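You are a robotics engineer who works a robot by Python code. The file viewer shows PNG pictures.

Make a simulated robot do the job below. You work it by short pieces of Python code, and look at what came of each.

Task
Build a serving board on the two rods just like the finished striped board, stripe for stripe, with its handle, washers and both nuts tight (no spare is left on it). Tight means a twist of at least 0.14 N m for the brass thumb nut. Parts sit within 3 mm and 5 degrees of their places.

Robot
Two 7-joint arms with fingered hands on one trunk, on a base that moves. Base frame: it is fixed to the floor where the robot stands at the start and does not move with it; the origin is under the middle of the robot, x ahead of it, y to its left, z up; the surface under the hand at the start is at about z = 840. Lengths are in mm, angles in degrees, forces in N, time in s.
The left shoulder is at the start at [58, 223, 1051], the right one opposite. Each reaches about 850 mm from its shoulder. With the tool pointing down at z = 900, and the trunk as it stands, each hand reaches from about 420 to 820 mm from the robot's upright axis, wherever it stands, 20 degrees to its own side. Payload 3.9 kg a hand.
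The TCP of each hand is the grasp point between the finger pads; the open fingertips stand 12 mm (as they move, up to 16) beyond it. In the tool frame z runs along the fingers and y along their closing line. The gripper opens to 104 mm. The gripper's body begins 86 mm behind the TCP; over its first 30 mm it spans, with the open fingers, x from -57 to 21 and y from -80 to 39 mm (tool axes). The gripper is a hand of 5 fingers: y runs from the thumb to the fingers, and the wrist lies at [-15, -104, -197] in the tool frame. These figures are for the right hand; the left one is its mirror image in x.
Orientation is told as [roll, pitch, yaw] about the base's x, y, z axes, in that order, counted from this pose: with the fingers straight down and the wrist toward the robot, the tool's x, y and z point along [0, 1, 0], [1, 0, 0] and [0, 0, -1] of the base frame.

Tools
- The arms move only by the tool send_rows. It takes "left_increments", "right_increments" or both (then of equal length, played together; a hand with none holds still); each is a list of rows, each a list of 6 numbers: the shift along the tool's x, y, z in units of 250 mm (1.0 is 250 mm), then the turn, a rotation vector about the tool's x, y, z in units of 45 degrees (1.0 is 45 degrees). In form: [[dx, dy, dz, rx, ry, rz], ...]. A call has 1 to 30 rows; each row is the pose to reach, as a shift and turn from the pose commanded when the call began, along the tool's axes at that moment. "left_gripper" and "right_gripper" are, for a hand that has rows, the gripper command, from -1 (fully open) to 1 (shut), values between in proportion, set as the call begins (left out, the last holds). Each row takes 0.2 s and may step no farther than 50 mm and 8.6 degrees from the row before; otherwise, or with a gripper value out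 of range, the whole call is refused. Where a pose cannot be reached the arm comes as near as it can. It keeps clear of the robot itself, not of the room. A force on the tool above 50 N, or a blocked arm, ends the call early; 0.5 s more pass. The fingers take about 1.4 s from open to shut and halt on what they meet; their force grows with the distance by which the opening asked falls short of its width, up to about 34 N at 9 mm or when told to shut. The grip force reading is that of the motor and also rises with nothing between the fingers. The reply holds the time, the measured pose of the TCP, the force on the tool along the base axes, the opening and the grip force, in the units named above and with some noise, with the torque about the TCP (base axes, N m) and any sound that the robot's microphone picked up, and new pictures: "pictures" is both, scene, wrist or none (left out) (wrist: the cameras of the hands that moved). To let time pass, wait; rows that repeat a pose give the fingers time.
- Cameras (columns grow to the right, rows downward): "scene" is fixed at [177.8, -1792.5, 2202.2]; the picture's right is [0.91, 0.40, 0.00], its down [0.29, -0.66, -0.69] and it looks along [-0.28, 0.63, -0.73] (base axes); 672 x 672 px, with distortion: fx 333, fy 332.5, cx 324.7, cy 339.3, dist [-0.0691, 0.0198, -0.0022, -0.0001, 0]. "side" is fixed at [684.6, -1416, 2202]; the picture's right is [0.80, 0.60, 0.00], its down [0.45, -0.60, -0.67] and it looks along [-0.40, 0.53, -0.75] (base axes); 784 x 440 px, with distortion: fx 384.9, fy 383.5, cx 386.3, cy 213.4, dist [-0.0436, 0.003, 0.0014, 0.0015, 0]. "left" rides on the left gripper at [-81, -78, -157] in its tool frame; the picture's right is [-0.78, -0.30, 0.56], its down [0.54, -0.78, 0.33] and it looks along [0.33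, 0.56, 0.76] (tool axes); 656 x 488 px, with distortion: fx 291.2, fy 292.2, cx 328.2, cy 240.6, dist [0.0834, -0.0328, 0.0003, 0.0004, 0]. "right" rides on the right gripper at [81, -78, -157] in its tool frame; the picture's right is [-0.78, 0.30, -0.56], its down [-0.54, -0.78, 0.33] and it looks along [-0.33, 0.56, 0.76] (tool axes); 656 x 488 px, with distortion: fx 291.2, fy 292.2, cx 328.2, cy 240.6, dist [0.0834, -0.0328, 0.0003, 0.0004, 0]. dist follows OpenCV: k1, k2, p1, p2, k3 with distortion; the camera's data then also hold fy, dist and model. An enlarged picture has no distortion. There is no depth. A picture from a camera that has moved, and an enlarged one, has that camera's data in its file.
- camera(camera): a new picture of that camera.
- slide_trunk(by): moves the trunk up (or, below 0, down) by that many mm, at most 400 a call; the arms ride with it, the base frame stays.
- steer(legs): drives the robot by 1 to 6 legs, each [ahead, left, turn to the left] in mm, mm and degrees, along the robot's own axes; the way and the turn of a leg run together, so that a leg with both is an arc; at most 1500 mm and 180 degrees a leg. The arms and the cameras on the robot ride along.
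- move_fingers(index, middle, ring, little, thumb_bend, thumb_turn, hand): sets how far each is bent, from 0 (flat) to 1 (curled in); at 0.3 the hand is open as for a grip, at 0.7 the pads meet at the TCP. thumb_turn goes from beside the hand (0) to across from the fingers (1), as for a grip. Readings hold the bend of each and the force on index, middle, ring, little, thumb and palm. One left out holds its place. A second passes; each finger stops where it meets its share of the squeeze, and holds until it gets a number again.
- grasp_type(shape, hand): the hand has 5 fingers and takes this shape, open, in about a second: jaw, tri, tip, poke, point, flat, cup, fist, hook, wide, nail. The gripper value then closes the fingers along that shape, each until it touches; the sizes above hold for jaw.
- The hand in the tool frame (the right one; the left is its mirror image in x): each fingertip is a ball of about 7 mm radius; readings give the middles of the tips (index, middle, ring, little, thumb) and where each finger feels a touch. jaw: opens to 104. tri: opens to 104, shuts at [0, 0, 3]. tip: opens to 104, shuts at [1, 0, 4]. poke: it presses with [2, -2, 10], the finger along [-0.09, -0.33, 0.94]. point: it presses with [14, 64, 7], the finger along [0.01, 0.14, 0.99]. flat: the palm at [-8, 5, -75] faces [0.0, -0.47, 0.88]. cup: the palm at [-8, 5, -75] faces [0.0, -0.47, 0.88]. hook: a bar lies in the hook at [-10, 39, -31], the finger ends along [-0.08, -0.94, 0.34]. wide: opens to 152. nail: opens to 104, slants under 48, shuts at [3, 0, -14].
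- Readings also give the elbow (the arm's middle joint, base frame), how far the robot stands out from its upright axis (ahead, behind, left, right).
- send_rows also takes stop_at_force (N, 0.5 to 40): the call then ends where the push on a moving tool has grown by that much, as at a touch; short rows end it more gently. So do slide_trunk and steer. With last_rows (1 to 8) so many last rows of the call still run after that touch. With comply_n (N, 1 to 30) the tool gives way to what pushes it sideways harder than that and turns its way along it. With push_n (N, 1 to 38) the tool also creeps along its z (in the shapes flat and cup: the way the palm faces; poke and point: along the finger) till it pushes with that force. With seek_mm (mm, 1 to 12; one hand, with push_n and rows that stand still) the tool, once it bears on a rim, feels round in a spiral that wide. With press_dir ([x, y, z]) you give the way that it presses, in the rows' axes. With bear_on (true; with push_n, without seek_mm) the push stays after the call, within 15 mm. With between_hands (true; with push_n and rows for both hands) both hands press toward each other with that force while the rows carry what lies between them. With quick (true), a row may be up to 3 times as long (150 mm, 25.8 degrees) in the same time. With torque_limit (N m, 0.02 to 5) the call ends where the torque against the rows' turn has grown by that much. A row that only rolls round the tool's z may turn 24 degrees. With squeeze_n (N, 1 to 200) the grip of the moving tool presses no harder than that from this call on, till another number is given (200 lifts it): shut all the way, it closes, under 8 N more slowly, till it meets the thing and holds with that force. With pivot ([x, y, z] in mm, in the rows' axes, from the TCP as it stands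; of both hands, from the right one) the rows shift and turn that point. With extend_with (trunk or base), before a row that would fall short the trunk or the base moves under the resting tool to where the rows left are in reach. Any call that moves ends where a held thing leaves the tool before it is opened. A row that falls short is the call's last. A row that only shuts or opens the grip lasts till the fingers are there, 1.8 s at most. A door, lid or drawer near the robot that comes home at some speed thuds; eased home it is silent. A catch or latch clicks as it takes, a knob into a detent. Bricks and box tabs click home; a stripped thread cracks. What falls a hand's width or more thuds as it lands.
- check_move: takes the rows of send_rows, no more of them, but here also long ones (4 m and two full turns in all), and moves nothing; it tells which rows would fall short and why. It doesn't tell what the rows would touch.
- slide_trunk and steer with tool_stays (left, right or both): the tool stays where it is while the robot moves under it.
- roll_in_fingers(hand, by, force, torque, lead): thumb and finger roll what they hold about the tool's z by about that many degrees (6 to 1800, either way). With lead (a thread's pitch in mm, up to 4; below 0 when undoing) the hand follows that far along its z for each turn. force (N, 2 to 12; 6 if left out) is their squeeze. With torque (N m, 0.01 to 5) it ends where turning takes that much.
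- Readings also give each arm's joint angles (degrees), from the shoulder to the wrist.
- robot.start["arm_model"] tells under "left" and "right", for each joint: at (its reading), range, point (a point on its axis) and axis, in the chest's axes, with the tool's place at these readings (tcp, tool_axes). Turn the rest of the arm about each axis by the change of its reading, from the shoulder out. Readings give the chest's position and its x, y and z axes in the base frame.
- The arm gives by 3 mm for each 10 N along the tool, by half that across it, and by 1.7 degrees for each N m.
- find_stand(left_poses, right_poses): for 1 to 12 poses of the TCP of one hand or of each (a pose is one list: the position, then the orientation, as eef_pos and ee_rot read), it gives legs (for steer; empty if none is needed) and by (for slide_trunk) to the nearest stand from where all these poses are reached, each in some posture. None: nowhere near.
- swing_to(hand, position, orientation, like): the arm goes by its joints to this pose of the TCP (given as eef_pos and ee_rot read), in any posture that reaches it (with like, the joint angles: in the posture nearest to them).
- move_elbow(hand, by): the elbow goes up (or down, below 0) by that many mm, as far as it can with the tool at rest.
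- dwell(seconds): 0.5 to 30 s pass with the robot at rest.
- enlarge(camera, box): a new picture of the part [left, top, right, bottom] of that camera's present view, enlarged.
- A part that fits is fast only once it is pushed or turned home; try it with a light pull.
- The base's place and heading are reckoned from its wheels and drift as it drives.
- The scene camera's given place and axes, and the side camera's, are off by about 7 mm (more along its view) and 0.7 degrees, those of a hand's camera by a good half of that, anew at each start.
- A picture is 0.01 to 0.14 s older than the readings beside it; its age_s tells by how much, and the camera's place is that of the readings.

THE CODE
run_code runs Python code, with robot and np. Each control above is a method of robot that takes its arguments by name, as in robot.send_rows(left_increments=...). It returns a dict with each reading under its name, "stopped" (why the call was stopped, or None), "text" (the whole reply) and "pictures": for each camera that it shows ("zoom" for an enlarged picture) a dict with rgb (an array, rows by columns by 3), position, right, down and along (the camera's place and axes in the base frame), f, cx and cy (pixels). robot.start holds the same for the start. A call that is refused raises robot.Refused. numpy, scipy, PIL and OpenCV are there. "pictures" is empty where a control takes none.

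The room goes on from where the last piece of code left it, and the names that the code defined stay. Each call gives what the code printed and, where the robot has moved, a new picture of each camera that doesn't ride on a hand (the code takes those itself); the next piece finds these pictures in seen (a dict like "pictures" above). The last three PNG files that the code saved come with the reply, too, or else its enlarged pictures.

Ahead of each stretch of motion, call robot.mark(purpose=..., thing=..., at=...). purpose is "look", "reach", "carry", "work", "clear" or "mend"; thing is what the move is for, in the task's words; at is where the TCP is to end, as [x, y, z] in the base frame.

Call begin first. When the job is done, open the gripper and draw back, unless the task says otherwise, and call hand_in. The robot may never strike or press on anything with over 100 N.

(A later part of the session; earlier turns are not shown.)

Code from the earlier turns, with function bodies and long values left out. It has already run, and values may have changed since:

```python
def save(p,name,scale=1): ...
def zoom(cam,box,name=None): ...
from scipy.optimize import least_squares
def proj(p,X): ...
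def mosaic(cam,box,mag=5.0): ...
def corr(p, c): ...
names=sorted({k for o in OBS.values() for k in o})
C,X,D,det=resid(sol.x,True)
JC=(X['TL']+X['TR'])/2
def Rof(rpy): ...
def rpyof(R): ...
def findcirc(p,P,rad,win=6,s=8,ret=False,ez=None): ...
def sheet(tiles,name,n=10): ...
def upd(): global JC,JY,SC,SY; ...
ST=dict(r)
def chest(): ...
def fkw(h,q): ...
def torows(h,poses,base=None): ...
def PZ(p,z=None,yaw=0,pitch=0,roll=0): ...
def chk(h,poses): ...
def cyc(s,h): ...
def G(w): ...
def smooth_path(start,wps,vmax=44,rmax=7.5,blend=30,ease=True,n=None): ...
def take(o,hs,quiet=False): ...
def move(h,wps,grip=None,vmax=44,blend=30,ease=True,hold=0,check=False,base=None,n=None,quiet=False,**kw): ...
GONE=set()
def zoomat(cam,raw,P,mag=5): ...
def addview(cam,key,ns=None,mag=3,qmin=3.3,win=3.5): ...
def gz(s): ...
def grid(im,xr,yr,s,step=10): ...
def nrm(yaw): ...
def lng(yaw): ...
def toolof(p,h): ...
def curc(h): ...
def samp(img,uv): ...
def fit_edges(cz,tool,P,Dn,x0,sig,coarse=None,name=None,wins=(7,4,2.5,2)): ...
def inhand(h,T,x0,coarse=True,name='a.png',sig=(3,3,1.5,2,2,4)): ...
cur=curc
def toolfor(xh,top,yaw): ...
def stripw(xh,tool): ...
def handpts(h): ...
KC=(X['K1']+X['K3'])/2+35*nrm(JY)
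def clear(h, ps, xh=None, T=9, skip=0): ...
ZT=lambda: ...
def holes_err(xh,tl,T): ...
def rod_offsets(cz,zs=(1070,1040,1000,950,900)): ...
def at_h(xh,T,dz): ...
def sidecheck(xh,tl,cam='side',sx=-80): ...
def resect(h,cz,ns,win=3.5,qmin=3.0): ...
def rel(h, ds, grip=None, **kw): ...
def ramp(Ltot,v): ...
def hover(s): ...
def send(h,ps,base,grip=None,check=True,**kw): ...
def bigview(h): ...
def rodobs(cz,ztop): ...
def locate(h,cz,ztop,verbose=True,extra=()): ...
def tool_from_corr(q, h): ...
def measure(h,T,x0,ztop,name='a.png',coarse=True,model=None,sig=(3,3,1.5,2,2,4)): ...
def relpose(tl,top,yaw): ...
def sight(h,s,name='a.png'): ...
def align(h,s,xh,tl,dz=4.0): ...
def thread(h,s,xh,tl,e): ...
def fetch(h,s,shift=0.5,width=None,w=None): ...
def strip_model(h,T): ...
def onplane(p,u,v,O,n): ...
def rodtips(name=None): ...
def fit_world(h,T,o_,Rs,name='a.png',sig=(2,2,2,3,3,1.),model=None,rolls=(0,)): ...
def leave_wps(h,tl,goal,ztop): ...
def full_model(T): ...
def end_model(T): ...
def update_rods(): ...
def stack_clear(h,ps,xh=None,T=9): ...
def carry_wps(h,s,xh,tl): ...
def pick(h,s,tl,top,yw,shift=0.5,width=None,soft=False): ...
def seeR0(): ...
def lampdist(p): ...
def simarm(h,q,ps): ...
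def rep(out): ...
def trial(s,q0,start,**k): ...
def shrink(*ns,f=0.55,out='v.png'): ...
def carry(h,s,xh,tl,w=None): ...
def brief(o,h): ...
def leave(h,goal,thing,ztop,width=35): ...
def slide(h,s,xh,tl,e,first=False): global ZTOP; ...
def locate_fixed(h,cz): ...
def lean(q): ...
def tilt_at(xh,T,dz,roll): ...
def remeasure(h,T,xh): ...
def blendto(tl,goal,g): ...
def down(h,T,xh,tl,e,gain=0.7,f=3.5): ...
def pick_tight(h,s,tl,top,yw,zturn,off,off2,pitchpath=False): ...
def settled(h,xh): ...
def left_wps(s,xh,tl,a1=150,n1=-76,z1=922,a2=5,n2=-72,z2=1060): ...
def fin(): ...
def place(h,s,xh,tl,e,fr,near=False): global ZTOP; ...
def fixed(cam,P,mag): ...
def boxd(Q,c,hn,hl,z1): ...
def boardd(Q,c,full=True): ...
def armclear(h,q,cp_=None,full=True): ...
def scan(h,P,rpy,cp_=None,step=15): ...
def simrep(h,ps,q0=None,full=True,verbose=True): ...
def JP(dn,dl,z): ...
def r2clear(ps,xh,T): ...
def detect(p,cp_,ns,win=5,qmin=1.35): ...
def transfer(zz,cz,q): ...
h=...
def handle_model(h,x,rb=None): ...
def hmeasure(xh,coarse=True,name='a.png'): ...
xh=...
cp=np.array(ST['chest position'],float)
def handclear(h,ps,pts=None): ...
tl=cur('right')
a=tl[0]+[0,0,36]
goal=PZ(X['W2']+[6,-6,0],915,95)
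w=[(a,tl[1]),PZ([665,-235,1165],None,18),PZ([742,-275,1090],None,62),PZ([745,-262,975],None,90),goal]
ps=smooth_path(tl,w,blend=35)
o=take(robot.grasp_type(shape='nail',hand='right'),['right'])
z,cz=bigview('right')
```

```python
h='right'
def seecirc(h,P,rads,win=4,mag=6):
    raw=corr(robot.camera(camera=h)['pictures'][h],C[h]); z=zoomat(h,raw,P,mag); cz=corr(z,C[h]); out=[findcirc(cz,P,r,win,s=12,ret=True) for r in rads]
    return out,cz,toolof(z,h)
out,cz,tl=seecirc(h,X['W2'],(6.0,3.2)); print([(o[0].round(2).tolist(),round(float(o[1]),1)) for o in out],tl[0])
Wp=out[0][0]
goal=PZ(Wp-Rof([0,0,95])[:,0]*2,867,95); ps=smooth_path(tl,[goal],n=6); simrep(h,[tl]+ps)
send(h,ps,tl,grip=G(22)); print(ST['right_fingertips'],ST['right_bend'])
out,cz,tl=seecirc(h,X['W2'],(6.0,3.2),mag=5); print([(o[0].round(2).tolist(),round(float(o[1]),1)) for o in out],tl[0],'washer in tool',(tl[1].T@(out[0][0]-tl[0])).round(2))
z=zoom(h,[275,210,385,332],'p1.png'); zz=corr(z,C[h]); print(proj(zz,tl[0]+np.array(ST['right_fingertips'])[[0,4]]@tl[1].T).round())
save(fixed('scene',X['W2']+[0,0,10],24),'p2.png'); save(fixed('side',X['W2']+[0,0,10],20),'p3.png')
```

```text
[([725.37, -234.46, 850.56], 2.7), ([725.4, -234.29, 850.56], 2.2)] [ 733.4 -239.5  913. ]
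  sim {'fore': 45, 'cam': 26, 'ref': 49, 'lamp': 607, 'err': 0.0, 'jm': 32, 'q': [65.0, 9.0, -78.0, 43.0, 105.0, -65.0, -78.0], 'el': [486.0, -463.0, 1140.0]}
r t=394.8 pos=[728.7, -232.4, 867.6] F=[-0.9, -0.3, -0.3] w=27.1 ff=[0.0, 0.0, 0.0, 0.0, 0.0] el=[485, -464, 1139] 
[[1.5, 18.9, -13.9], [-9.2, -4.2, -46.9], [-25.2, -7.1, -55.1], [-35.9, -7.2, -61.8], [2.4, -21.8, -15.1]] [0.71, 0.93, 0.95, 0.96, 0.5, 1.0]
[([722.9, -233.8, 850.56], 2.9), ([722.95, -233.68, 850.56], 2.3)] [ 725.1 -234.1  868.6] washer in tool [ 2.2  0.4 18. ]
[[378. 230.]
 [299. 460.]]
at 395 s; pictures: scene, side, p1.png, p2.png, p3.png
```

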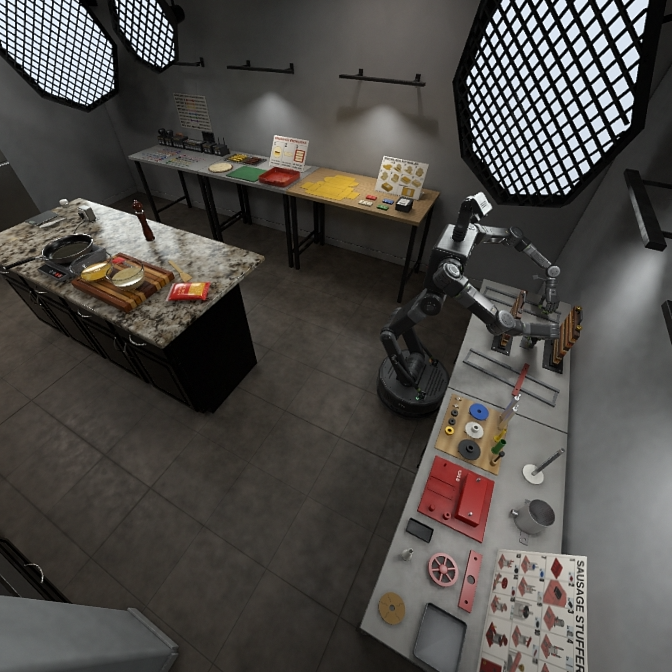

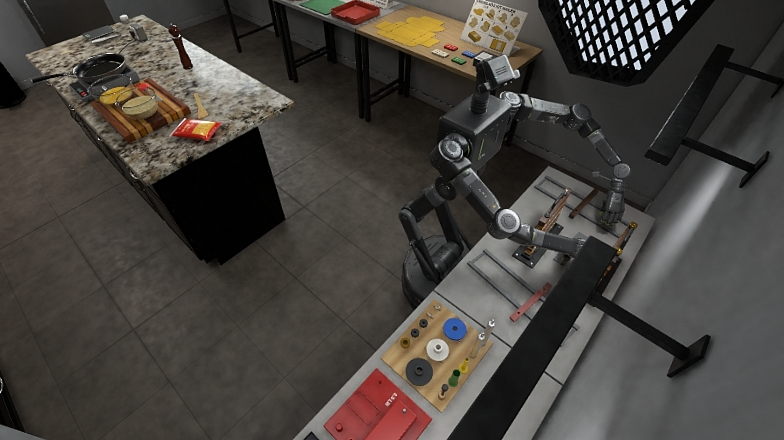

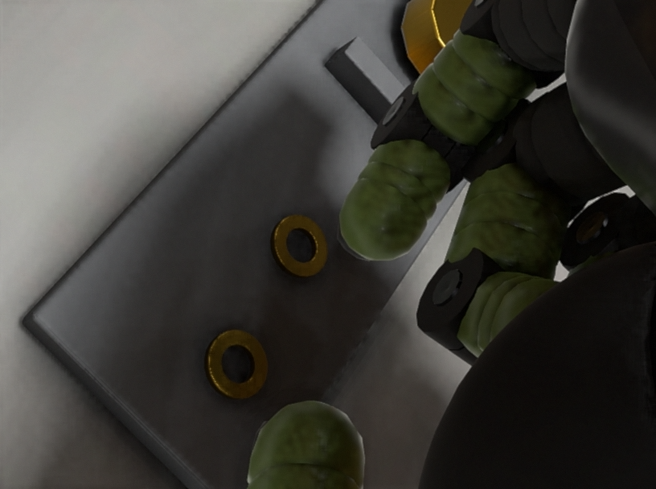

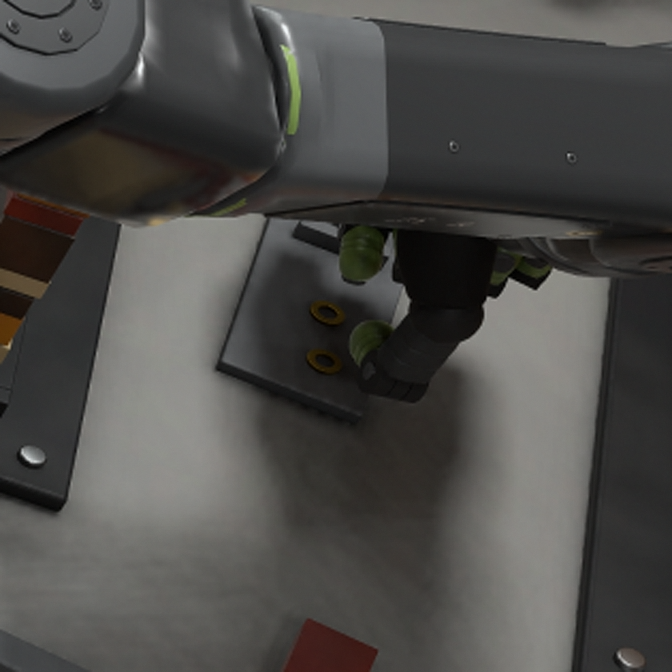

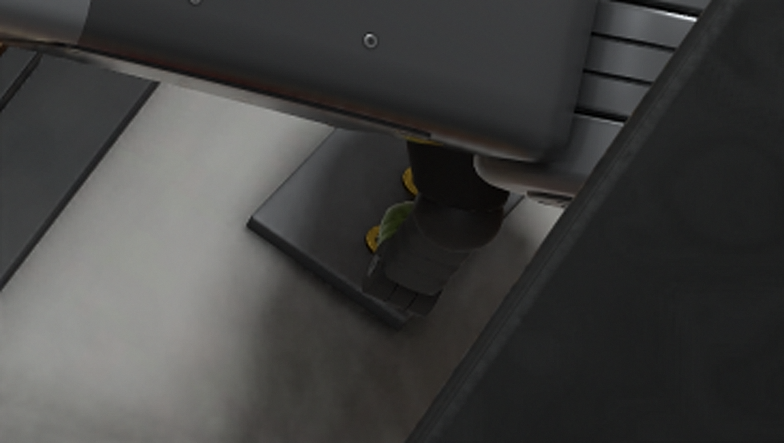

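```python
o=robot.camera(camera='right'); print({k:o[k] for k in o if k.startswith('right_') and ('tips' in k or 'width' in k or 'pos' in k)}, list(o)[:40])
def locsmall(h,ns=None,box=None):
    z=mosaic(h,box or([0,60,500,488] if h=='right' else [156,60,656,488]),3.2); cz=corr(z,C[h])
    ns=[n_ for n_ in (ns or names) if n_[0]!='T' and n_ not in GONE and n_[:2] not in GONE]
    ob,t=detect(cz,cz,ns,4.5,2.3); ks=list(ob)
    f=lambda c:np.r_[(proj(corr(cz,c),[X[k] for k in ks])-np.array([ob[k] for k in ks])).ravel()/0.6,c[:3]/1.3,c[3:]/0.1]
    s_=least_squares(f,np.zeros(6),loss='soft_l1'); s_=least_squares(f,s_.x,loss='cauchy'); q=corr(cz,s_.x)
    print('  loc',(q['position']-cz['position']).round(2).tolist(),s_.x[3:].round(2).tolist(),{k:(e*.6).round(1).tolist() for k,e in zip(ks,s_.fun[:-6].reshape(-1,2))})
    return q,tool_from_corr(q,h),t
q,tl,t=locsmall('right'); sheet(t,'p1.png',8); print(tl[0],rpyof(tl[1]),'washer in tool',(tl[1].T@(X['W2']-tl[0])).round(2))
```

```text
{} ['stopped', 'text', 'taken', 'pictures']
  loc [2.34, -0.8, -0.13] [-0.02, 0.02, 0.02] {'J2': [0.1, 0.0], 'N1': [0.0, 0.0], 'W1': [-0.1, 0.0], 'W2': [0.1, -0.0]}
[ 727.5 -234.9  868.5] [ 0.  -0.2 95.4] washer in tool [ 2.3  0.3 17.9]
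at 395 s; pictures: p1.png
```

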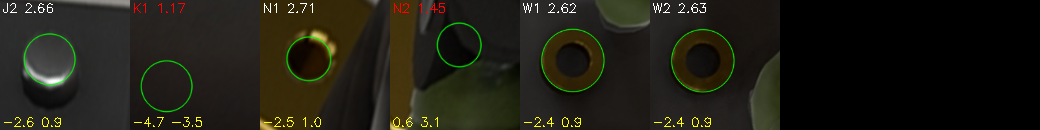

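```python
o=take(robot.send_rows(right_increments=[[0,y/250,z/250,0,0,0] for y,z in((.6,7),(1.2,15),(1.3,19.5))],right_gripper=G(20),stop_at_force=3),[h]); print(ST['right_fingertips'])
q,tl,t=locsmall('right',['J2','J4','N1','N2','W1','W2']); print(tl[0],rpyof(tl[1]),'washer in tool',(tl[1].T@(X['W2']-tl[0])).round(2))
z=zoom(h,[275,225,385,307],'p1.png')
print(armclear('right',np.array(ST['right_joint angles']),np.array(ST['chest position'])))
save(fixed('scene',X['W2']+[0,0,5],30),'p2.png')
```

```text
r t=396.0 pos=[727.5, -232.5, 848.0] F=[0.0, 0.1, -0.1] w=20.4 ff=[0.1, 0.0, 0.0, 0.1, 0.0] el=[483, -455, 1137] 
[[3.1, 17.0, -13.7], [-9.2, -4.2, -46.9], [-25.2, -7.1, -55.1], [-35.9, -7.2, -61.8], [1.5, -17.6, -16.0]]
  loc [1.17, -1.57, -1.11] [-0.01, -0.02, -0.02] {'N1': [-0.1, -0.0], 'W2': [0.1, 0.0]}
[ 726.7 -234.1  849.5] [-0.  -0.2 95.4] washer in tool [ 1.6 -0.5 -1.1]
{'fore': 39, 'cam': 25, 'ref': 53, 'lamp': 638, 'el': [486.0, -452.0, 1134.0]}
at 396 s; pictures: scene, side, p1.png, p2.png
```

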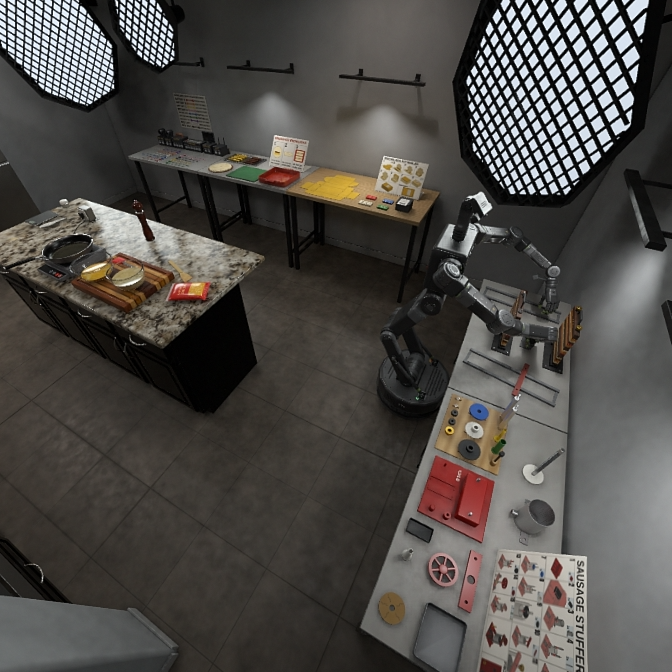

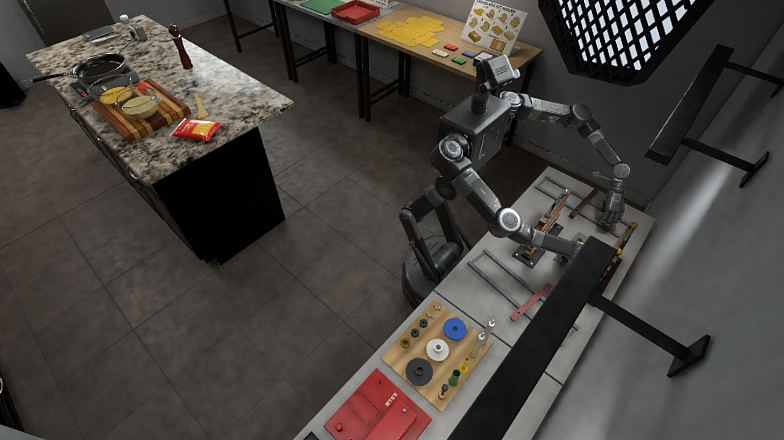

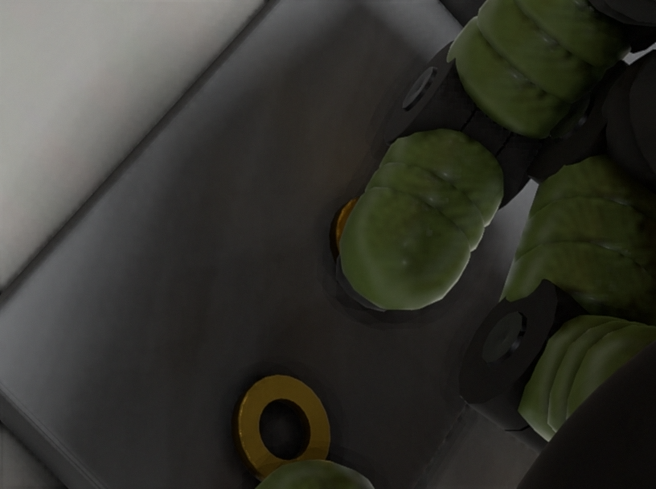

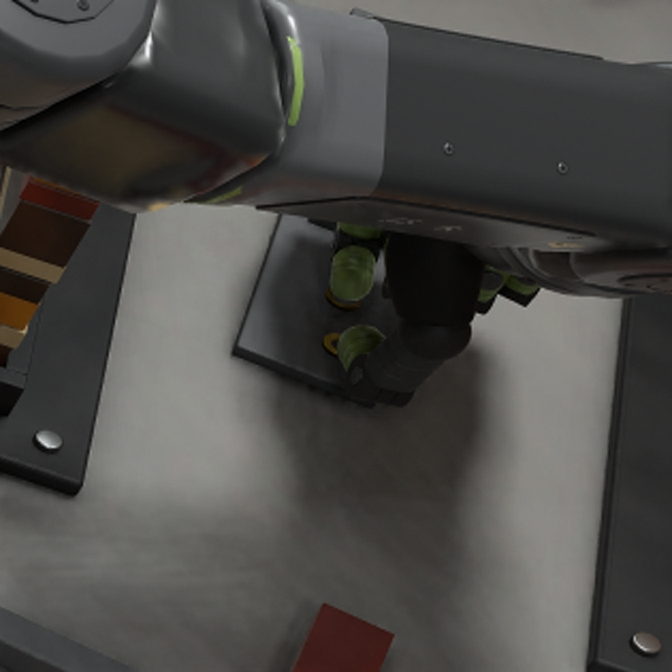

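```python
o=take(robot.send_rows(right_increments=[[-.8/250,0,0,0,0,0]]*4,push_n=3),[h]); print(ST['right_fingertips'],o.get('right_touch'),o.get('right_mean force'))
print([l_ for l_ in o['text'].split('\n') if not l_.startswith(('left_','right_','chest','robot','stands','trunk'))])
z=zoom(h,[275,225,385,307],'p1.png')
```

```text
r t=397.1 pos=[727.8, -232.4, 843.5] F=[-0.5, -0.1, -0.2] w=20.4 ff=[0.0, 0.1, 0.0, 0.0, 0.0] el=[485, -450, 1132] 
[[3.1, 17.0, -13.7], [-9.2, -4.2, -46.9], [-25.2, -7.1, -55.1], [-35.9, -7.2, -61.8], [1.5, -17.6, -16.0]] None [0.22, -0.03, -0.34]
['time: 397.1', "right joints allow a turn about the tool's z of: [40.0, -10.0]"]
at 397 s; pictures: scene, side, p1.png
```

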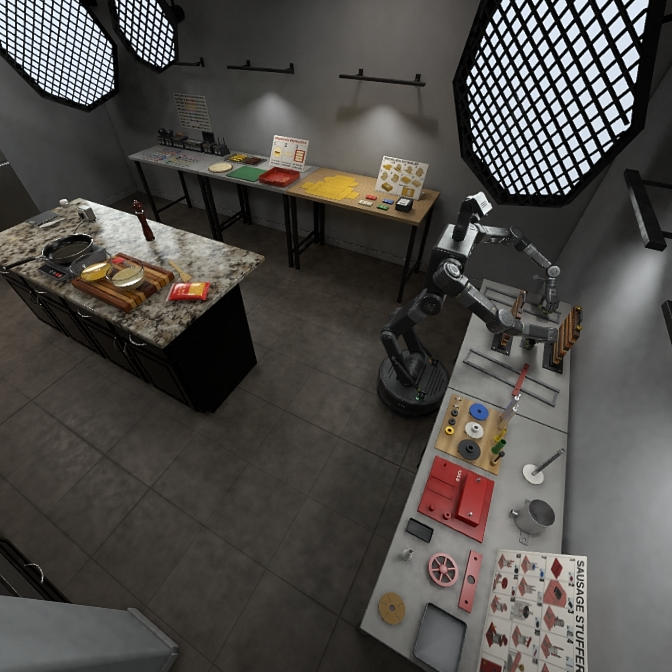

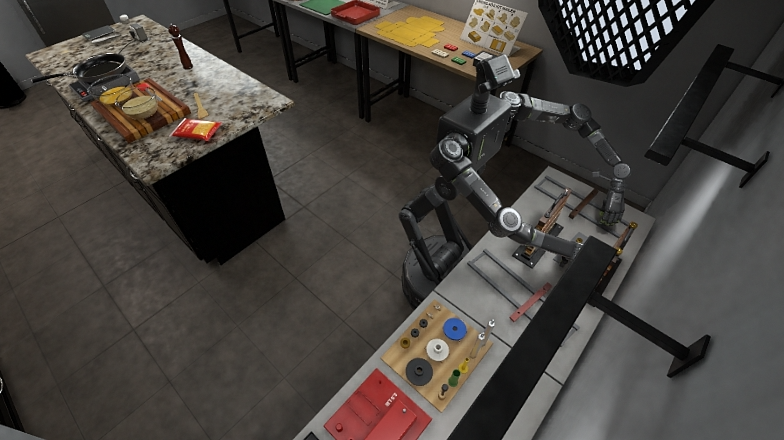

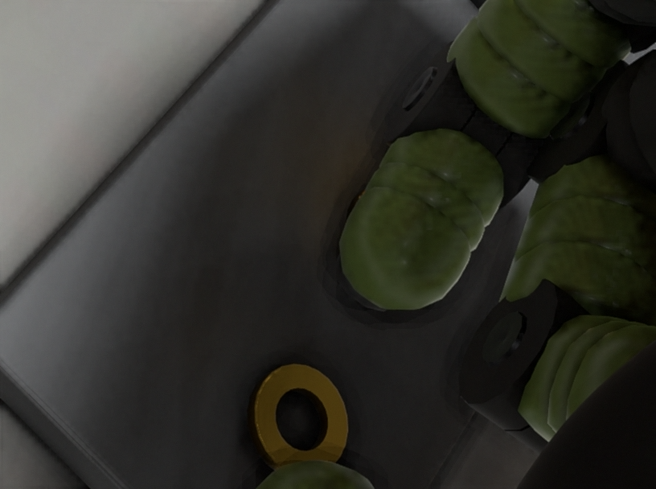

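```python
o=take(robot.send_rows(right_increments=[[0,0,0,0,0,0]]*5,push_n=3),[h]); print(ST['right_fingertips'],o.get('right_touch'),o.get('right_mean force'))
z=zoom(h,[275,225,385,307],'p1.png'); cz=corr(z,C[h]); tl=toolof(z,h)
def washer_in_tool(h,z,x0,free=(0,1),name=None,sig=(2,2,1.5,.1,.1,.01),coarse=True):
    cz=corr(z,C[h]); tl=toolof(z,h); sg=1 if h=='right' else -1; c=np.array([81.*sg,-78,-157])-x0[:3]; P=[];D=[]
    for r,m in((6,40),(3.2,24)):
        for a in np.arange(m)*2*np.pi/m:
            e=np.array([np.cos(a),np.sin(a),0]); p=r*e
            if r>5 and (e[1]<-.55): continue
            P.append(p); D.append([-e[1],e[0],0])
    return fit_edges(cz,tl,np.array(P),np.array(D),np.array(x0,float),np.array(sig),(np.arange(-2,2.1,.4),np.arange(-2,2.1,.4),[0]) if coarse else None,name)
x,fr=washer_in_tool(h,z,np.array([2.3,-.5,-7.5,0,0,0]),name='p1.png',sig=(2,2,.01,.01,.01,.01)); print(x.round(2),fr)
```

```text
r t=398.6 pos=[728.3, -232.2, 840.3] F=[0.0, -0.1, 3.4] w=20.7 ff=[3.3, 0.1, 0.1, 0.1, 0.0] el=[483, -447, 1129] 
[[3.1, 17.0, -13.7], [-9.2, -4.2, -46.9], [-25.2, -7.1, -55.1], [-35.9, -7.2, -61.8], [1.5, -17.6, -16.0]] [[1.8, 20.3, -8.1], None, None, None, None] [-0.01, 0.25, 1.32]
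[ 0.9  1.1 -7.5  0.  -0.   0. ] 0.5882352941176471
at 399 s; pictures: scene, side, p1.png
```

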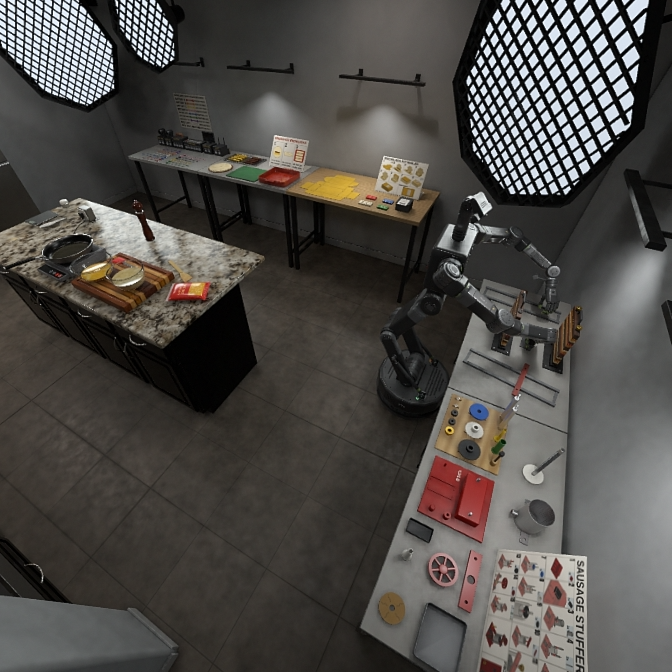

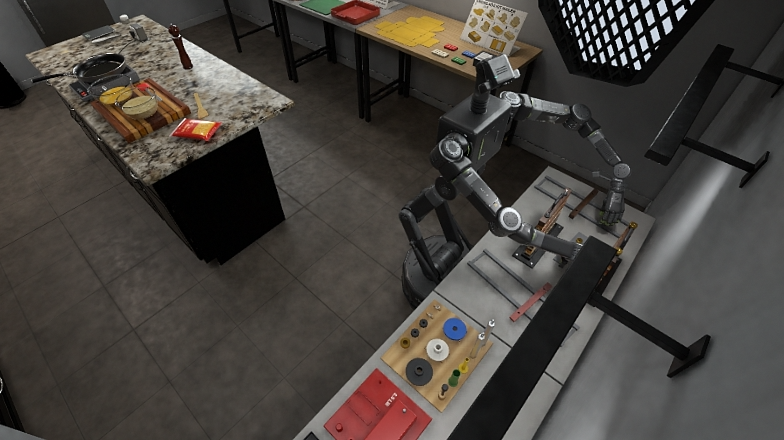

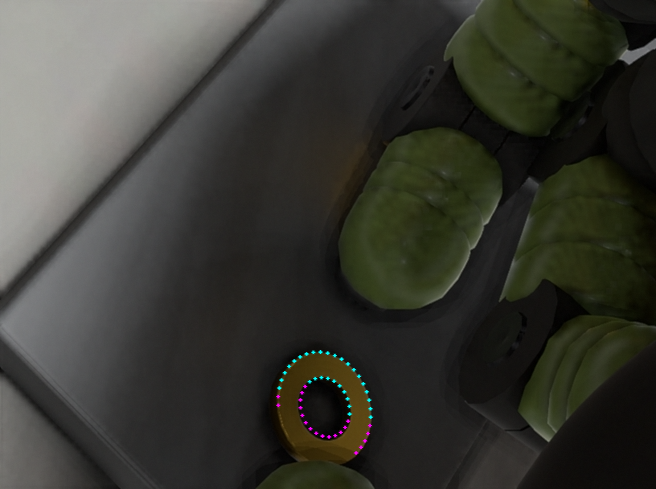

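```python
P_=onplane(cz,372,309,tl[0]+tl[1]@[0,0,-7.2],tl[1][:,2]); print('nail',(tl[1].T@(P_-tl[0])).round(1))
robot.mark(purpose='mend',thing='washer',at=tl[0].round(1).tolist())
o=take(robot.send_rows(right_increments=[[-.3/250,-.6/250,-2.2/250,0,0,0],[-.5/250,-1.6/250,-2.2/250,0,0,0]],right_gripper=G(16)),[h])
o=take(robot.send_rows(right_increments=[[0,0,0,0,0,0]]*7,push_n=3),[h]); print(ST['right_fingertips'],o.get('right_touch'),o.get('right_mean force'))
z=zoom(h,[275,225,385,307],'p1.png')
```

```text
nail [-0.9 14.7 -7.2]
r t=400.0 pos=[728.7, -232.5, 841.3] F=[0.5, 0.7, 0.0] w=16.7 ff=[0.1, 0.0, 0.0, 0.0, 0.0] el=[485, -446, 1132] 
r t=402.0 pos=[728.5, -233.6, 838.8] F=[-0.7, -0.5, 4.8] w=15.3 ff=[4.2, 0.0, 0.1, 0.1, 0.0] el=[486, -447, 1130] 
[[3.4, 14.4, -13.3], [-9.2, -4.2, -46.9], [-24.7, -7.2, -55.9], [-36.6, -8.4, -61.6], [1.7, -16.0, -14.9]] [[6.4, 14.3, -7.3], None, None, None, None] [-0.16, -0.09, 2.66]
at 402 s; pictures: scene, side, p1.png
```

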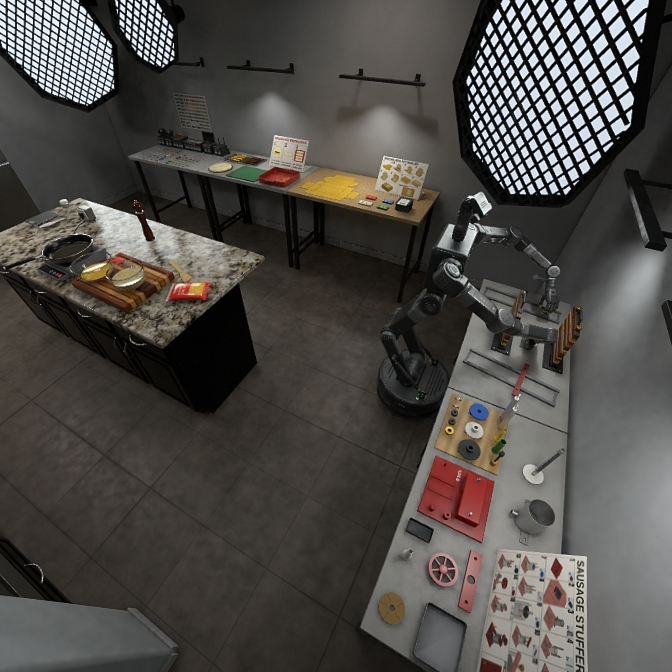

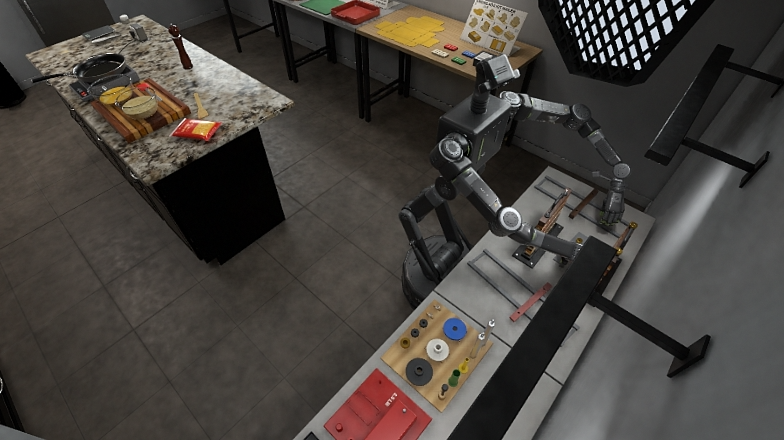

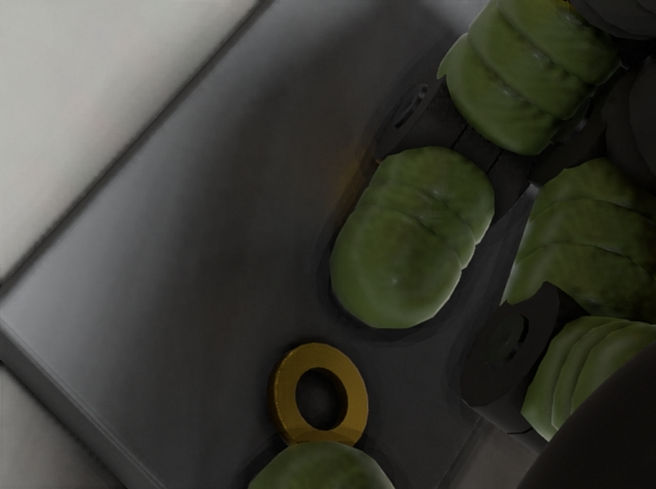

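```python
robot.mark(purpose='reach',thing='washer',at=tl[0].round(1).tolist())
o=take(robot.send_rows(right_increments=[[0,0,0,-2/45,0,0]]*5,pivot=[3,8,-7],right_gripper=1,squeeze_n=5,push_n=3),[h]); print(ST['right_fingertips'],o.get('right_touch'),o.get('right_mean force'),ST['right_gripper_force'],ST['right_ee_rot'])
z=zoom(h,[275,225,385,307],'p1.png'); save(fixed('scene',X['W2']+[0,0,5],30),'p2.png')
```

```text
r t=403.6 pos=[729.4, -233.4, 837.8] F=[-0.1, 0.4, 2.3] w=6.7 ff=[5.8, 0.1, 0.0, 0.0, 4.9] el=[484, -443, 1128] 
[[4.1, 9.4, -14.3], [-8.6, -3.4, -54.1], [-24.1, -7.4, -61.9], [-35.5, -7.7, -67.6], [2.7, -12.6, -16.2]] [[3.9, 5.7, -7.7], None, None, None, [1.8, -8.0, -7.4]] [0.19, 0.35, 2.77] 4.9 [0.1, -1.9, 95.3]
at 404 s; pictures: scene, side, p1.png, p2.png
```

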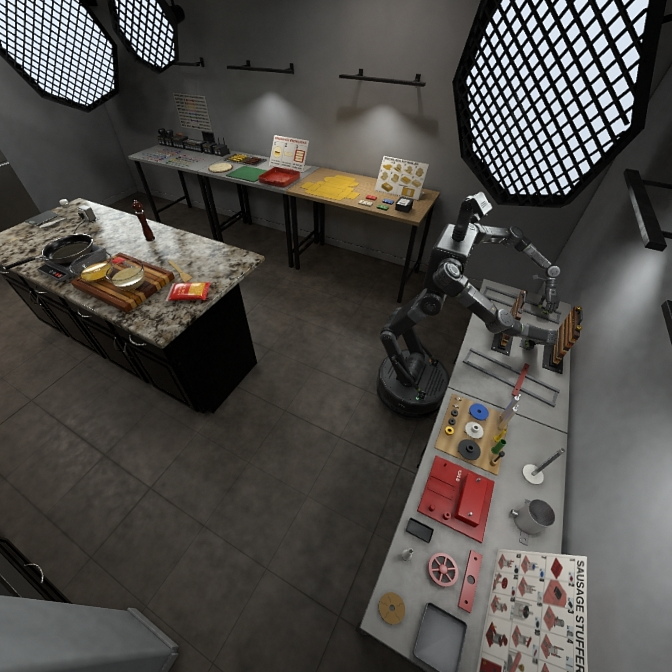

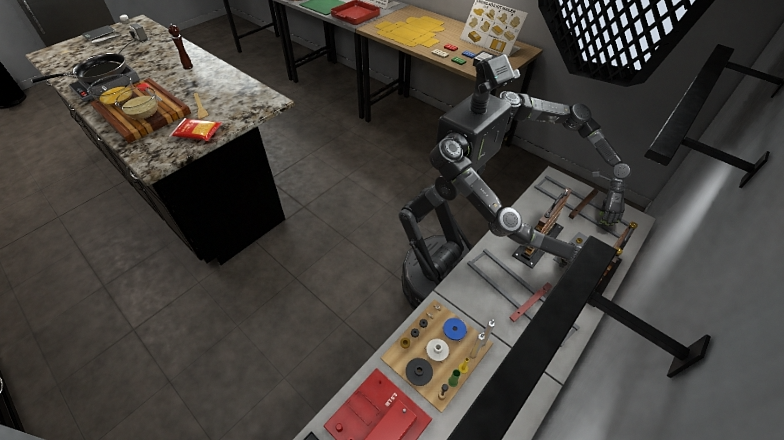

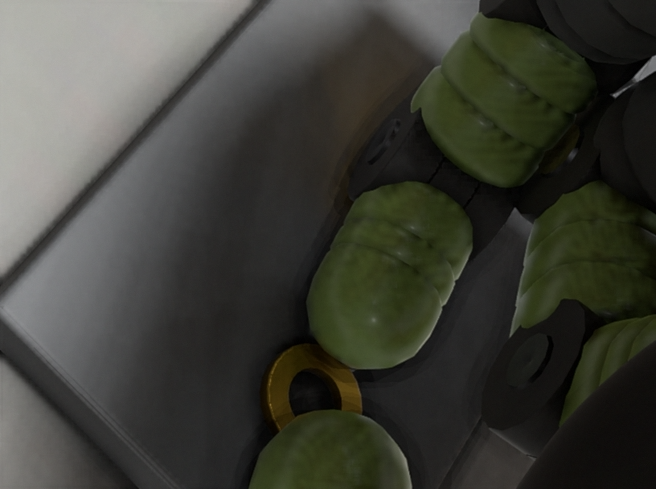

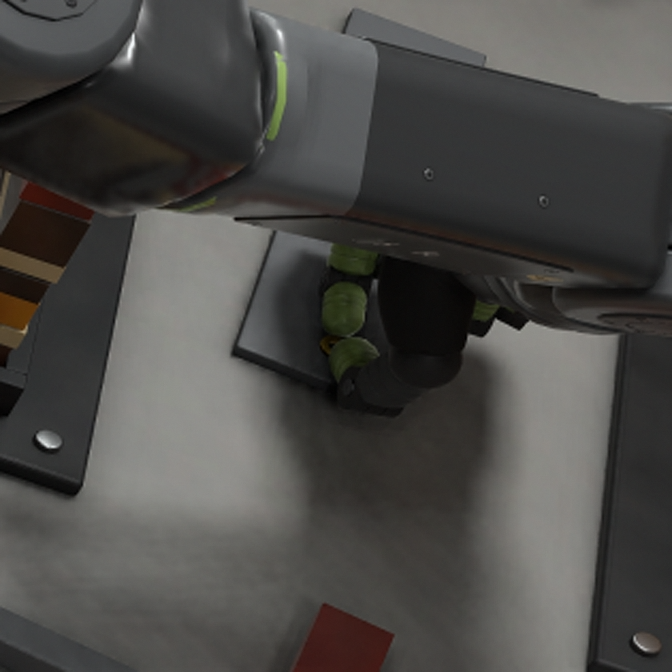

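```python
robot.mark(purpose='carry',thing='washer',at=(X['TR']+[0,0,-8]).round(1).tolist())
o=rel(h,[[0,0,z_] for z_ in(6,14,22,30)]); print(ST['right_fingertips'],o.get('right_touch'))
z=zoom(h,[295,262,377,323],'p1.png'); save(fixed('scene',X['W2']+[0,0,20],30),'p2.png')
```

```text
r t=405.0 pos=[728.4, -234.7, 868.8] F=[-1.1, 0.4, -0.7] w=5.9 ff=[3.8, 0.1, 0.0, 0.0, 3.8] el=[483, -466, 1141] 
[[4.1, 9.4, -14.3], [-9.7, -3.4, -57.5], [-24.5, -5.1, -64.1], [-36.8, -7.3, -69.6], [1.9, -13.1, -14.4]] [[3.0, 3.5, -8.2], None, None, None, [2.1, -8.0, -7.7]]
at 405 s; pictures: scene, side, p1.png, p2.png
```

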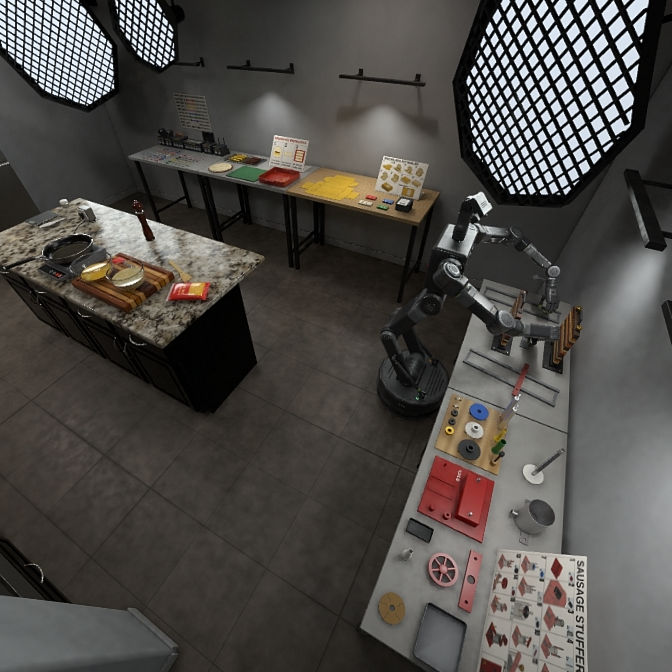

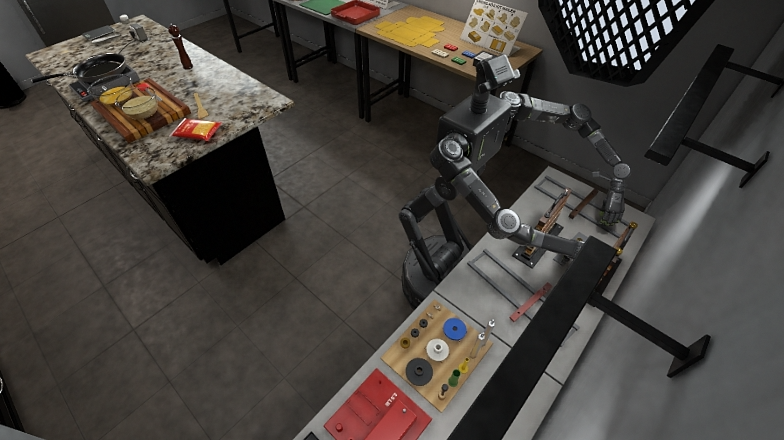

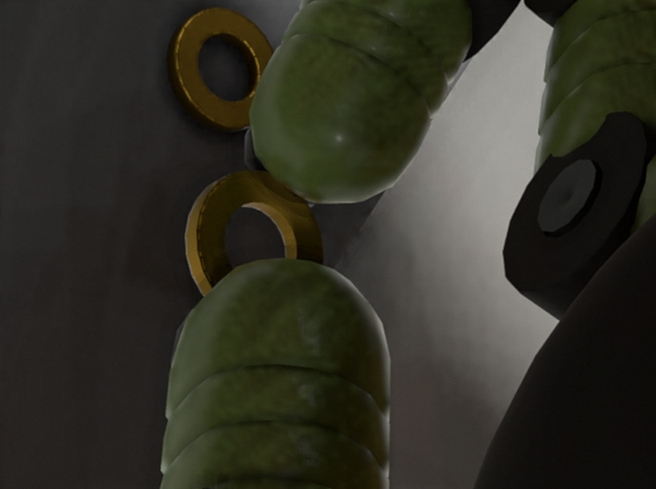

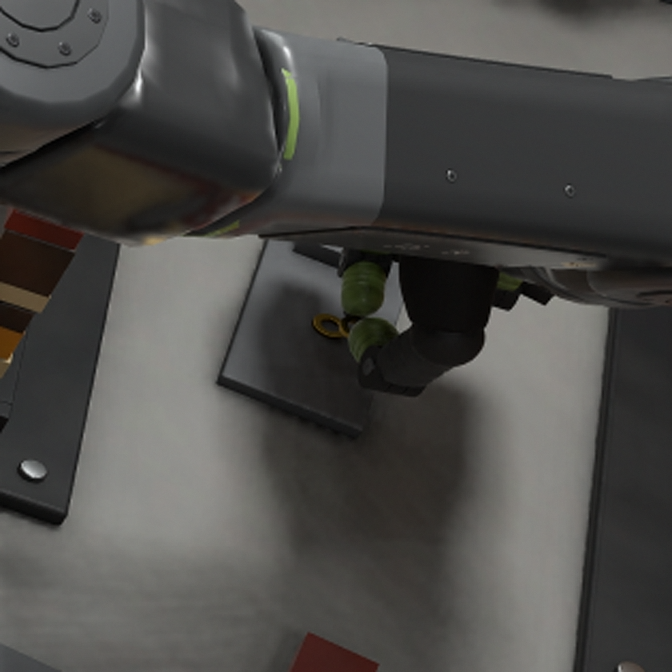

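```python
def ring_model(h,x0,R1=6.0,R2=3.2,T=1.6,cut=3.2):
    sg=1 if h=='right' else -1; c=np.array([81.*sg,-78,-157])-x0[:3]; P=[];D=[]
    for r,m in((R1,56),(R2,32)):
        for a in np.arange(m)*2*np.pi/m:
            e=np.array([np.cos(a),np.sin(a),0]); p=r*e; t=[-e[1],e[0],0]; front=e@c>0
            # hidden by the thumb or the index
            if p[1]<-.5 and p[0]*sg<(4.6 if r>5 else 2.9): continue
            if r>5 and p[1]>3.5 and p[0]*sg<2.5: continue
            if r>5 and p[1]<-3: continue
            P.append(p); D.append(t)
            if (r>5 and e@c/np.linalg.norm(c[:2])>.5) or (r<5 and e@c/np.linalg.norm(c[:2])<-.5): P.append(p+[0,0,T]); D.append(t)
    return np.array(P),np.array(D)
def wfit(h,x0,name='a.png',sig=(1,1,.7,4,4,.01)):
    z=zoom(h,[280,250,389,331] if h=='right' else [267,250,376,331]); cz=corr(z,C[h]); tl=toolof(z,h); P,Dn=ring_model(h,x0)
    x,fr=fit_edges(cz,tl,P,Dn,np.array(x0,float),np.array(sig),(np.arange(-1.6,1.7,.2),np.arange(-1.6,1.7,.2),[0]),name,wins=(5,3,2.5)); print('  washer',x.round(2).tolist(),round(fr,2)); return x,fr
xw,fr=wfit(h,np.array([2.6,-1.5,-9,0,0,0.]),'p1.png')
cp=np.array(ST['chest position'],float); tl=cur(h)
def wpose(xw,P,yaw): R=Rof([0,0,yaw]); return (np.array(P,float)-R@xw[:3],R)
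w=[PZ([742,-258,960],None,92),PZ([740,-280,1085],None,62),PZ([668,-290,1140],None,25),wpose(xw,X['TR']+[8,-3,24],0),wpose(xw,X['TR']+[0,0,12],0)]
ps=smooth_path(tl,w,vmax=38,blend=35); 
def nailpts(h):
    sg=1 if h=='right' else -1; HP=handpts(h)[33:]; Pp=[[sg*3,y,z] for y,z in((0,-6),(16,-7),(30,-12),(45,-35),(-16,-7),(-35,-12),(-50,-40),(-58,-60))]
    for x in(-2,-17,-33,-48): Pp+=[[sg*x,y,z] for y,z in((-8,-38),(12,-30),(38,-40),(45,-70))]
    return np.vstack([HP,Pp])
print(len(ps),handclear(h,[tl]+ps[:-2],nailpts(h))); simrep(h,[tl]+ps)
```

```text
washer [2.88, 0.55, -8.18, -3.11, -0.64, 0.0] 0.65
17 [24.0, 39.0]
  sim {'fore': 53, 'cam': 27, 'ref': 47, 'lamp': 457, 'err': 0.0, 'jm': 17, 'q': [92.0, 33.0, -84.0, 127.0, 58.0, -93.0, 86.0], 'el': [463.0, -593.0, 1286.0]}
at 405 s; pictures: p1.png
```

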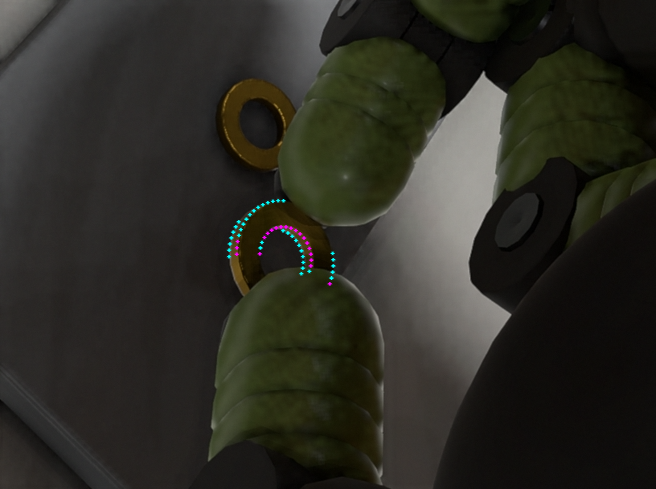

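```python
xw=np.array([2.9,0,-8.5,0,0,0.])
robot.mark(purpose='carry',thing='washer',at=w[-1][0].round(1).tolist())
send(h,ps+[ps[-1]],tl); GONE.add('W2'); print(ST['right_fingertips'],ST['right_touch'])
z=zoom(h,[270,250,379,331],'p1.png'); zs=fixed('side',X['TR']+[0,0,8],24); save(zs,'p2.png'); zc=fixed('scene',X['TR']+[0,0,8],30); save(zc,'p3.png')
```

```text
r t=408.7 pos=[595.2, -277.2, 1111.1] F=[-1.1, -0.7, 0.5] w=5.8 ff=[3.7, 0.1, 0.0, 0.0, 3.7] el=[460, -591, 1301] 
[[4.1, 9.4, -14.3], [-9.7, -3.4, -57.5], [-24.5, -5.1, -64.1], [-36.8, -7.3, -69.6], [1.9, -13.1, -14.4]] [[2.0, 3.1, -8.0], None, None, None, [2.7, -8.8, -7.9]]
at 409 s; pictures: scene, side, p1.png, p2.png, p3.png
```

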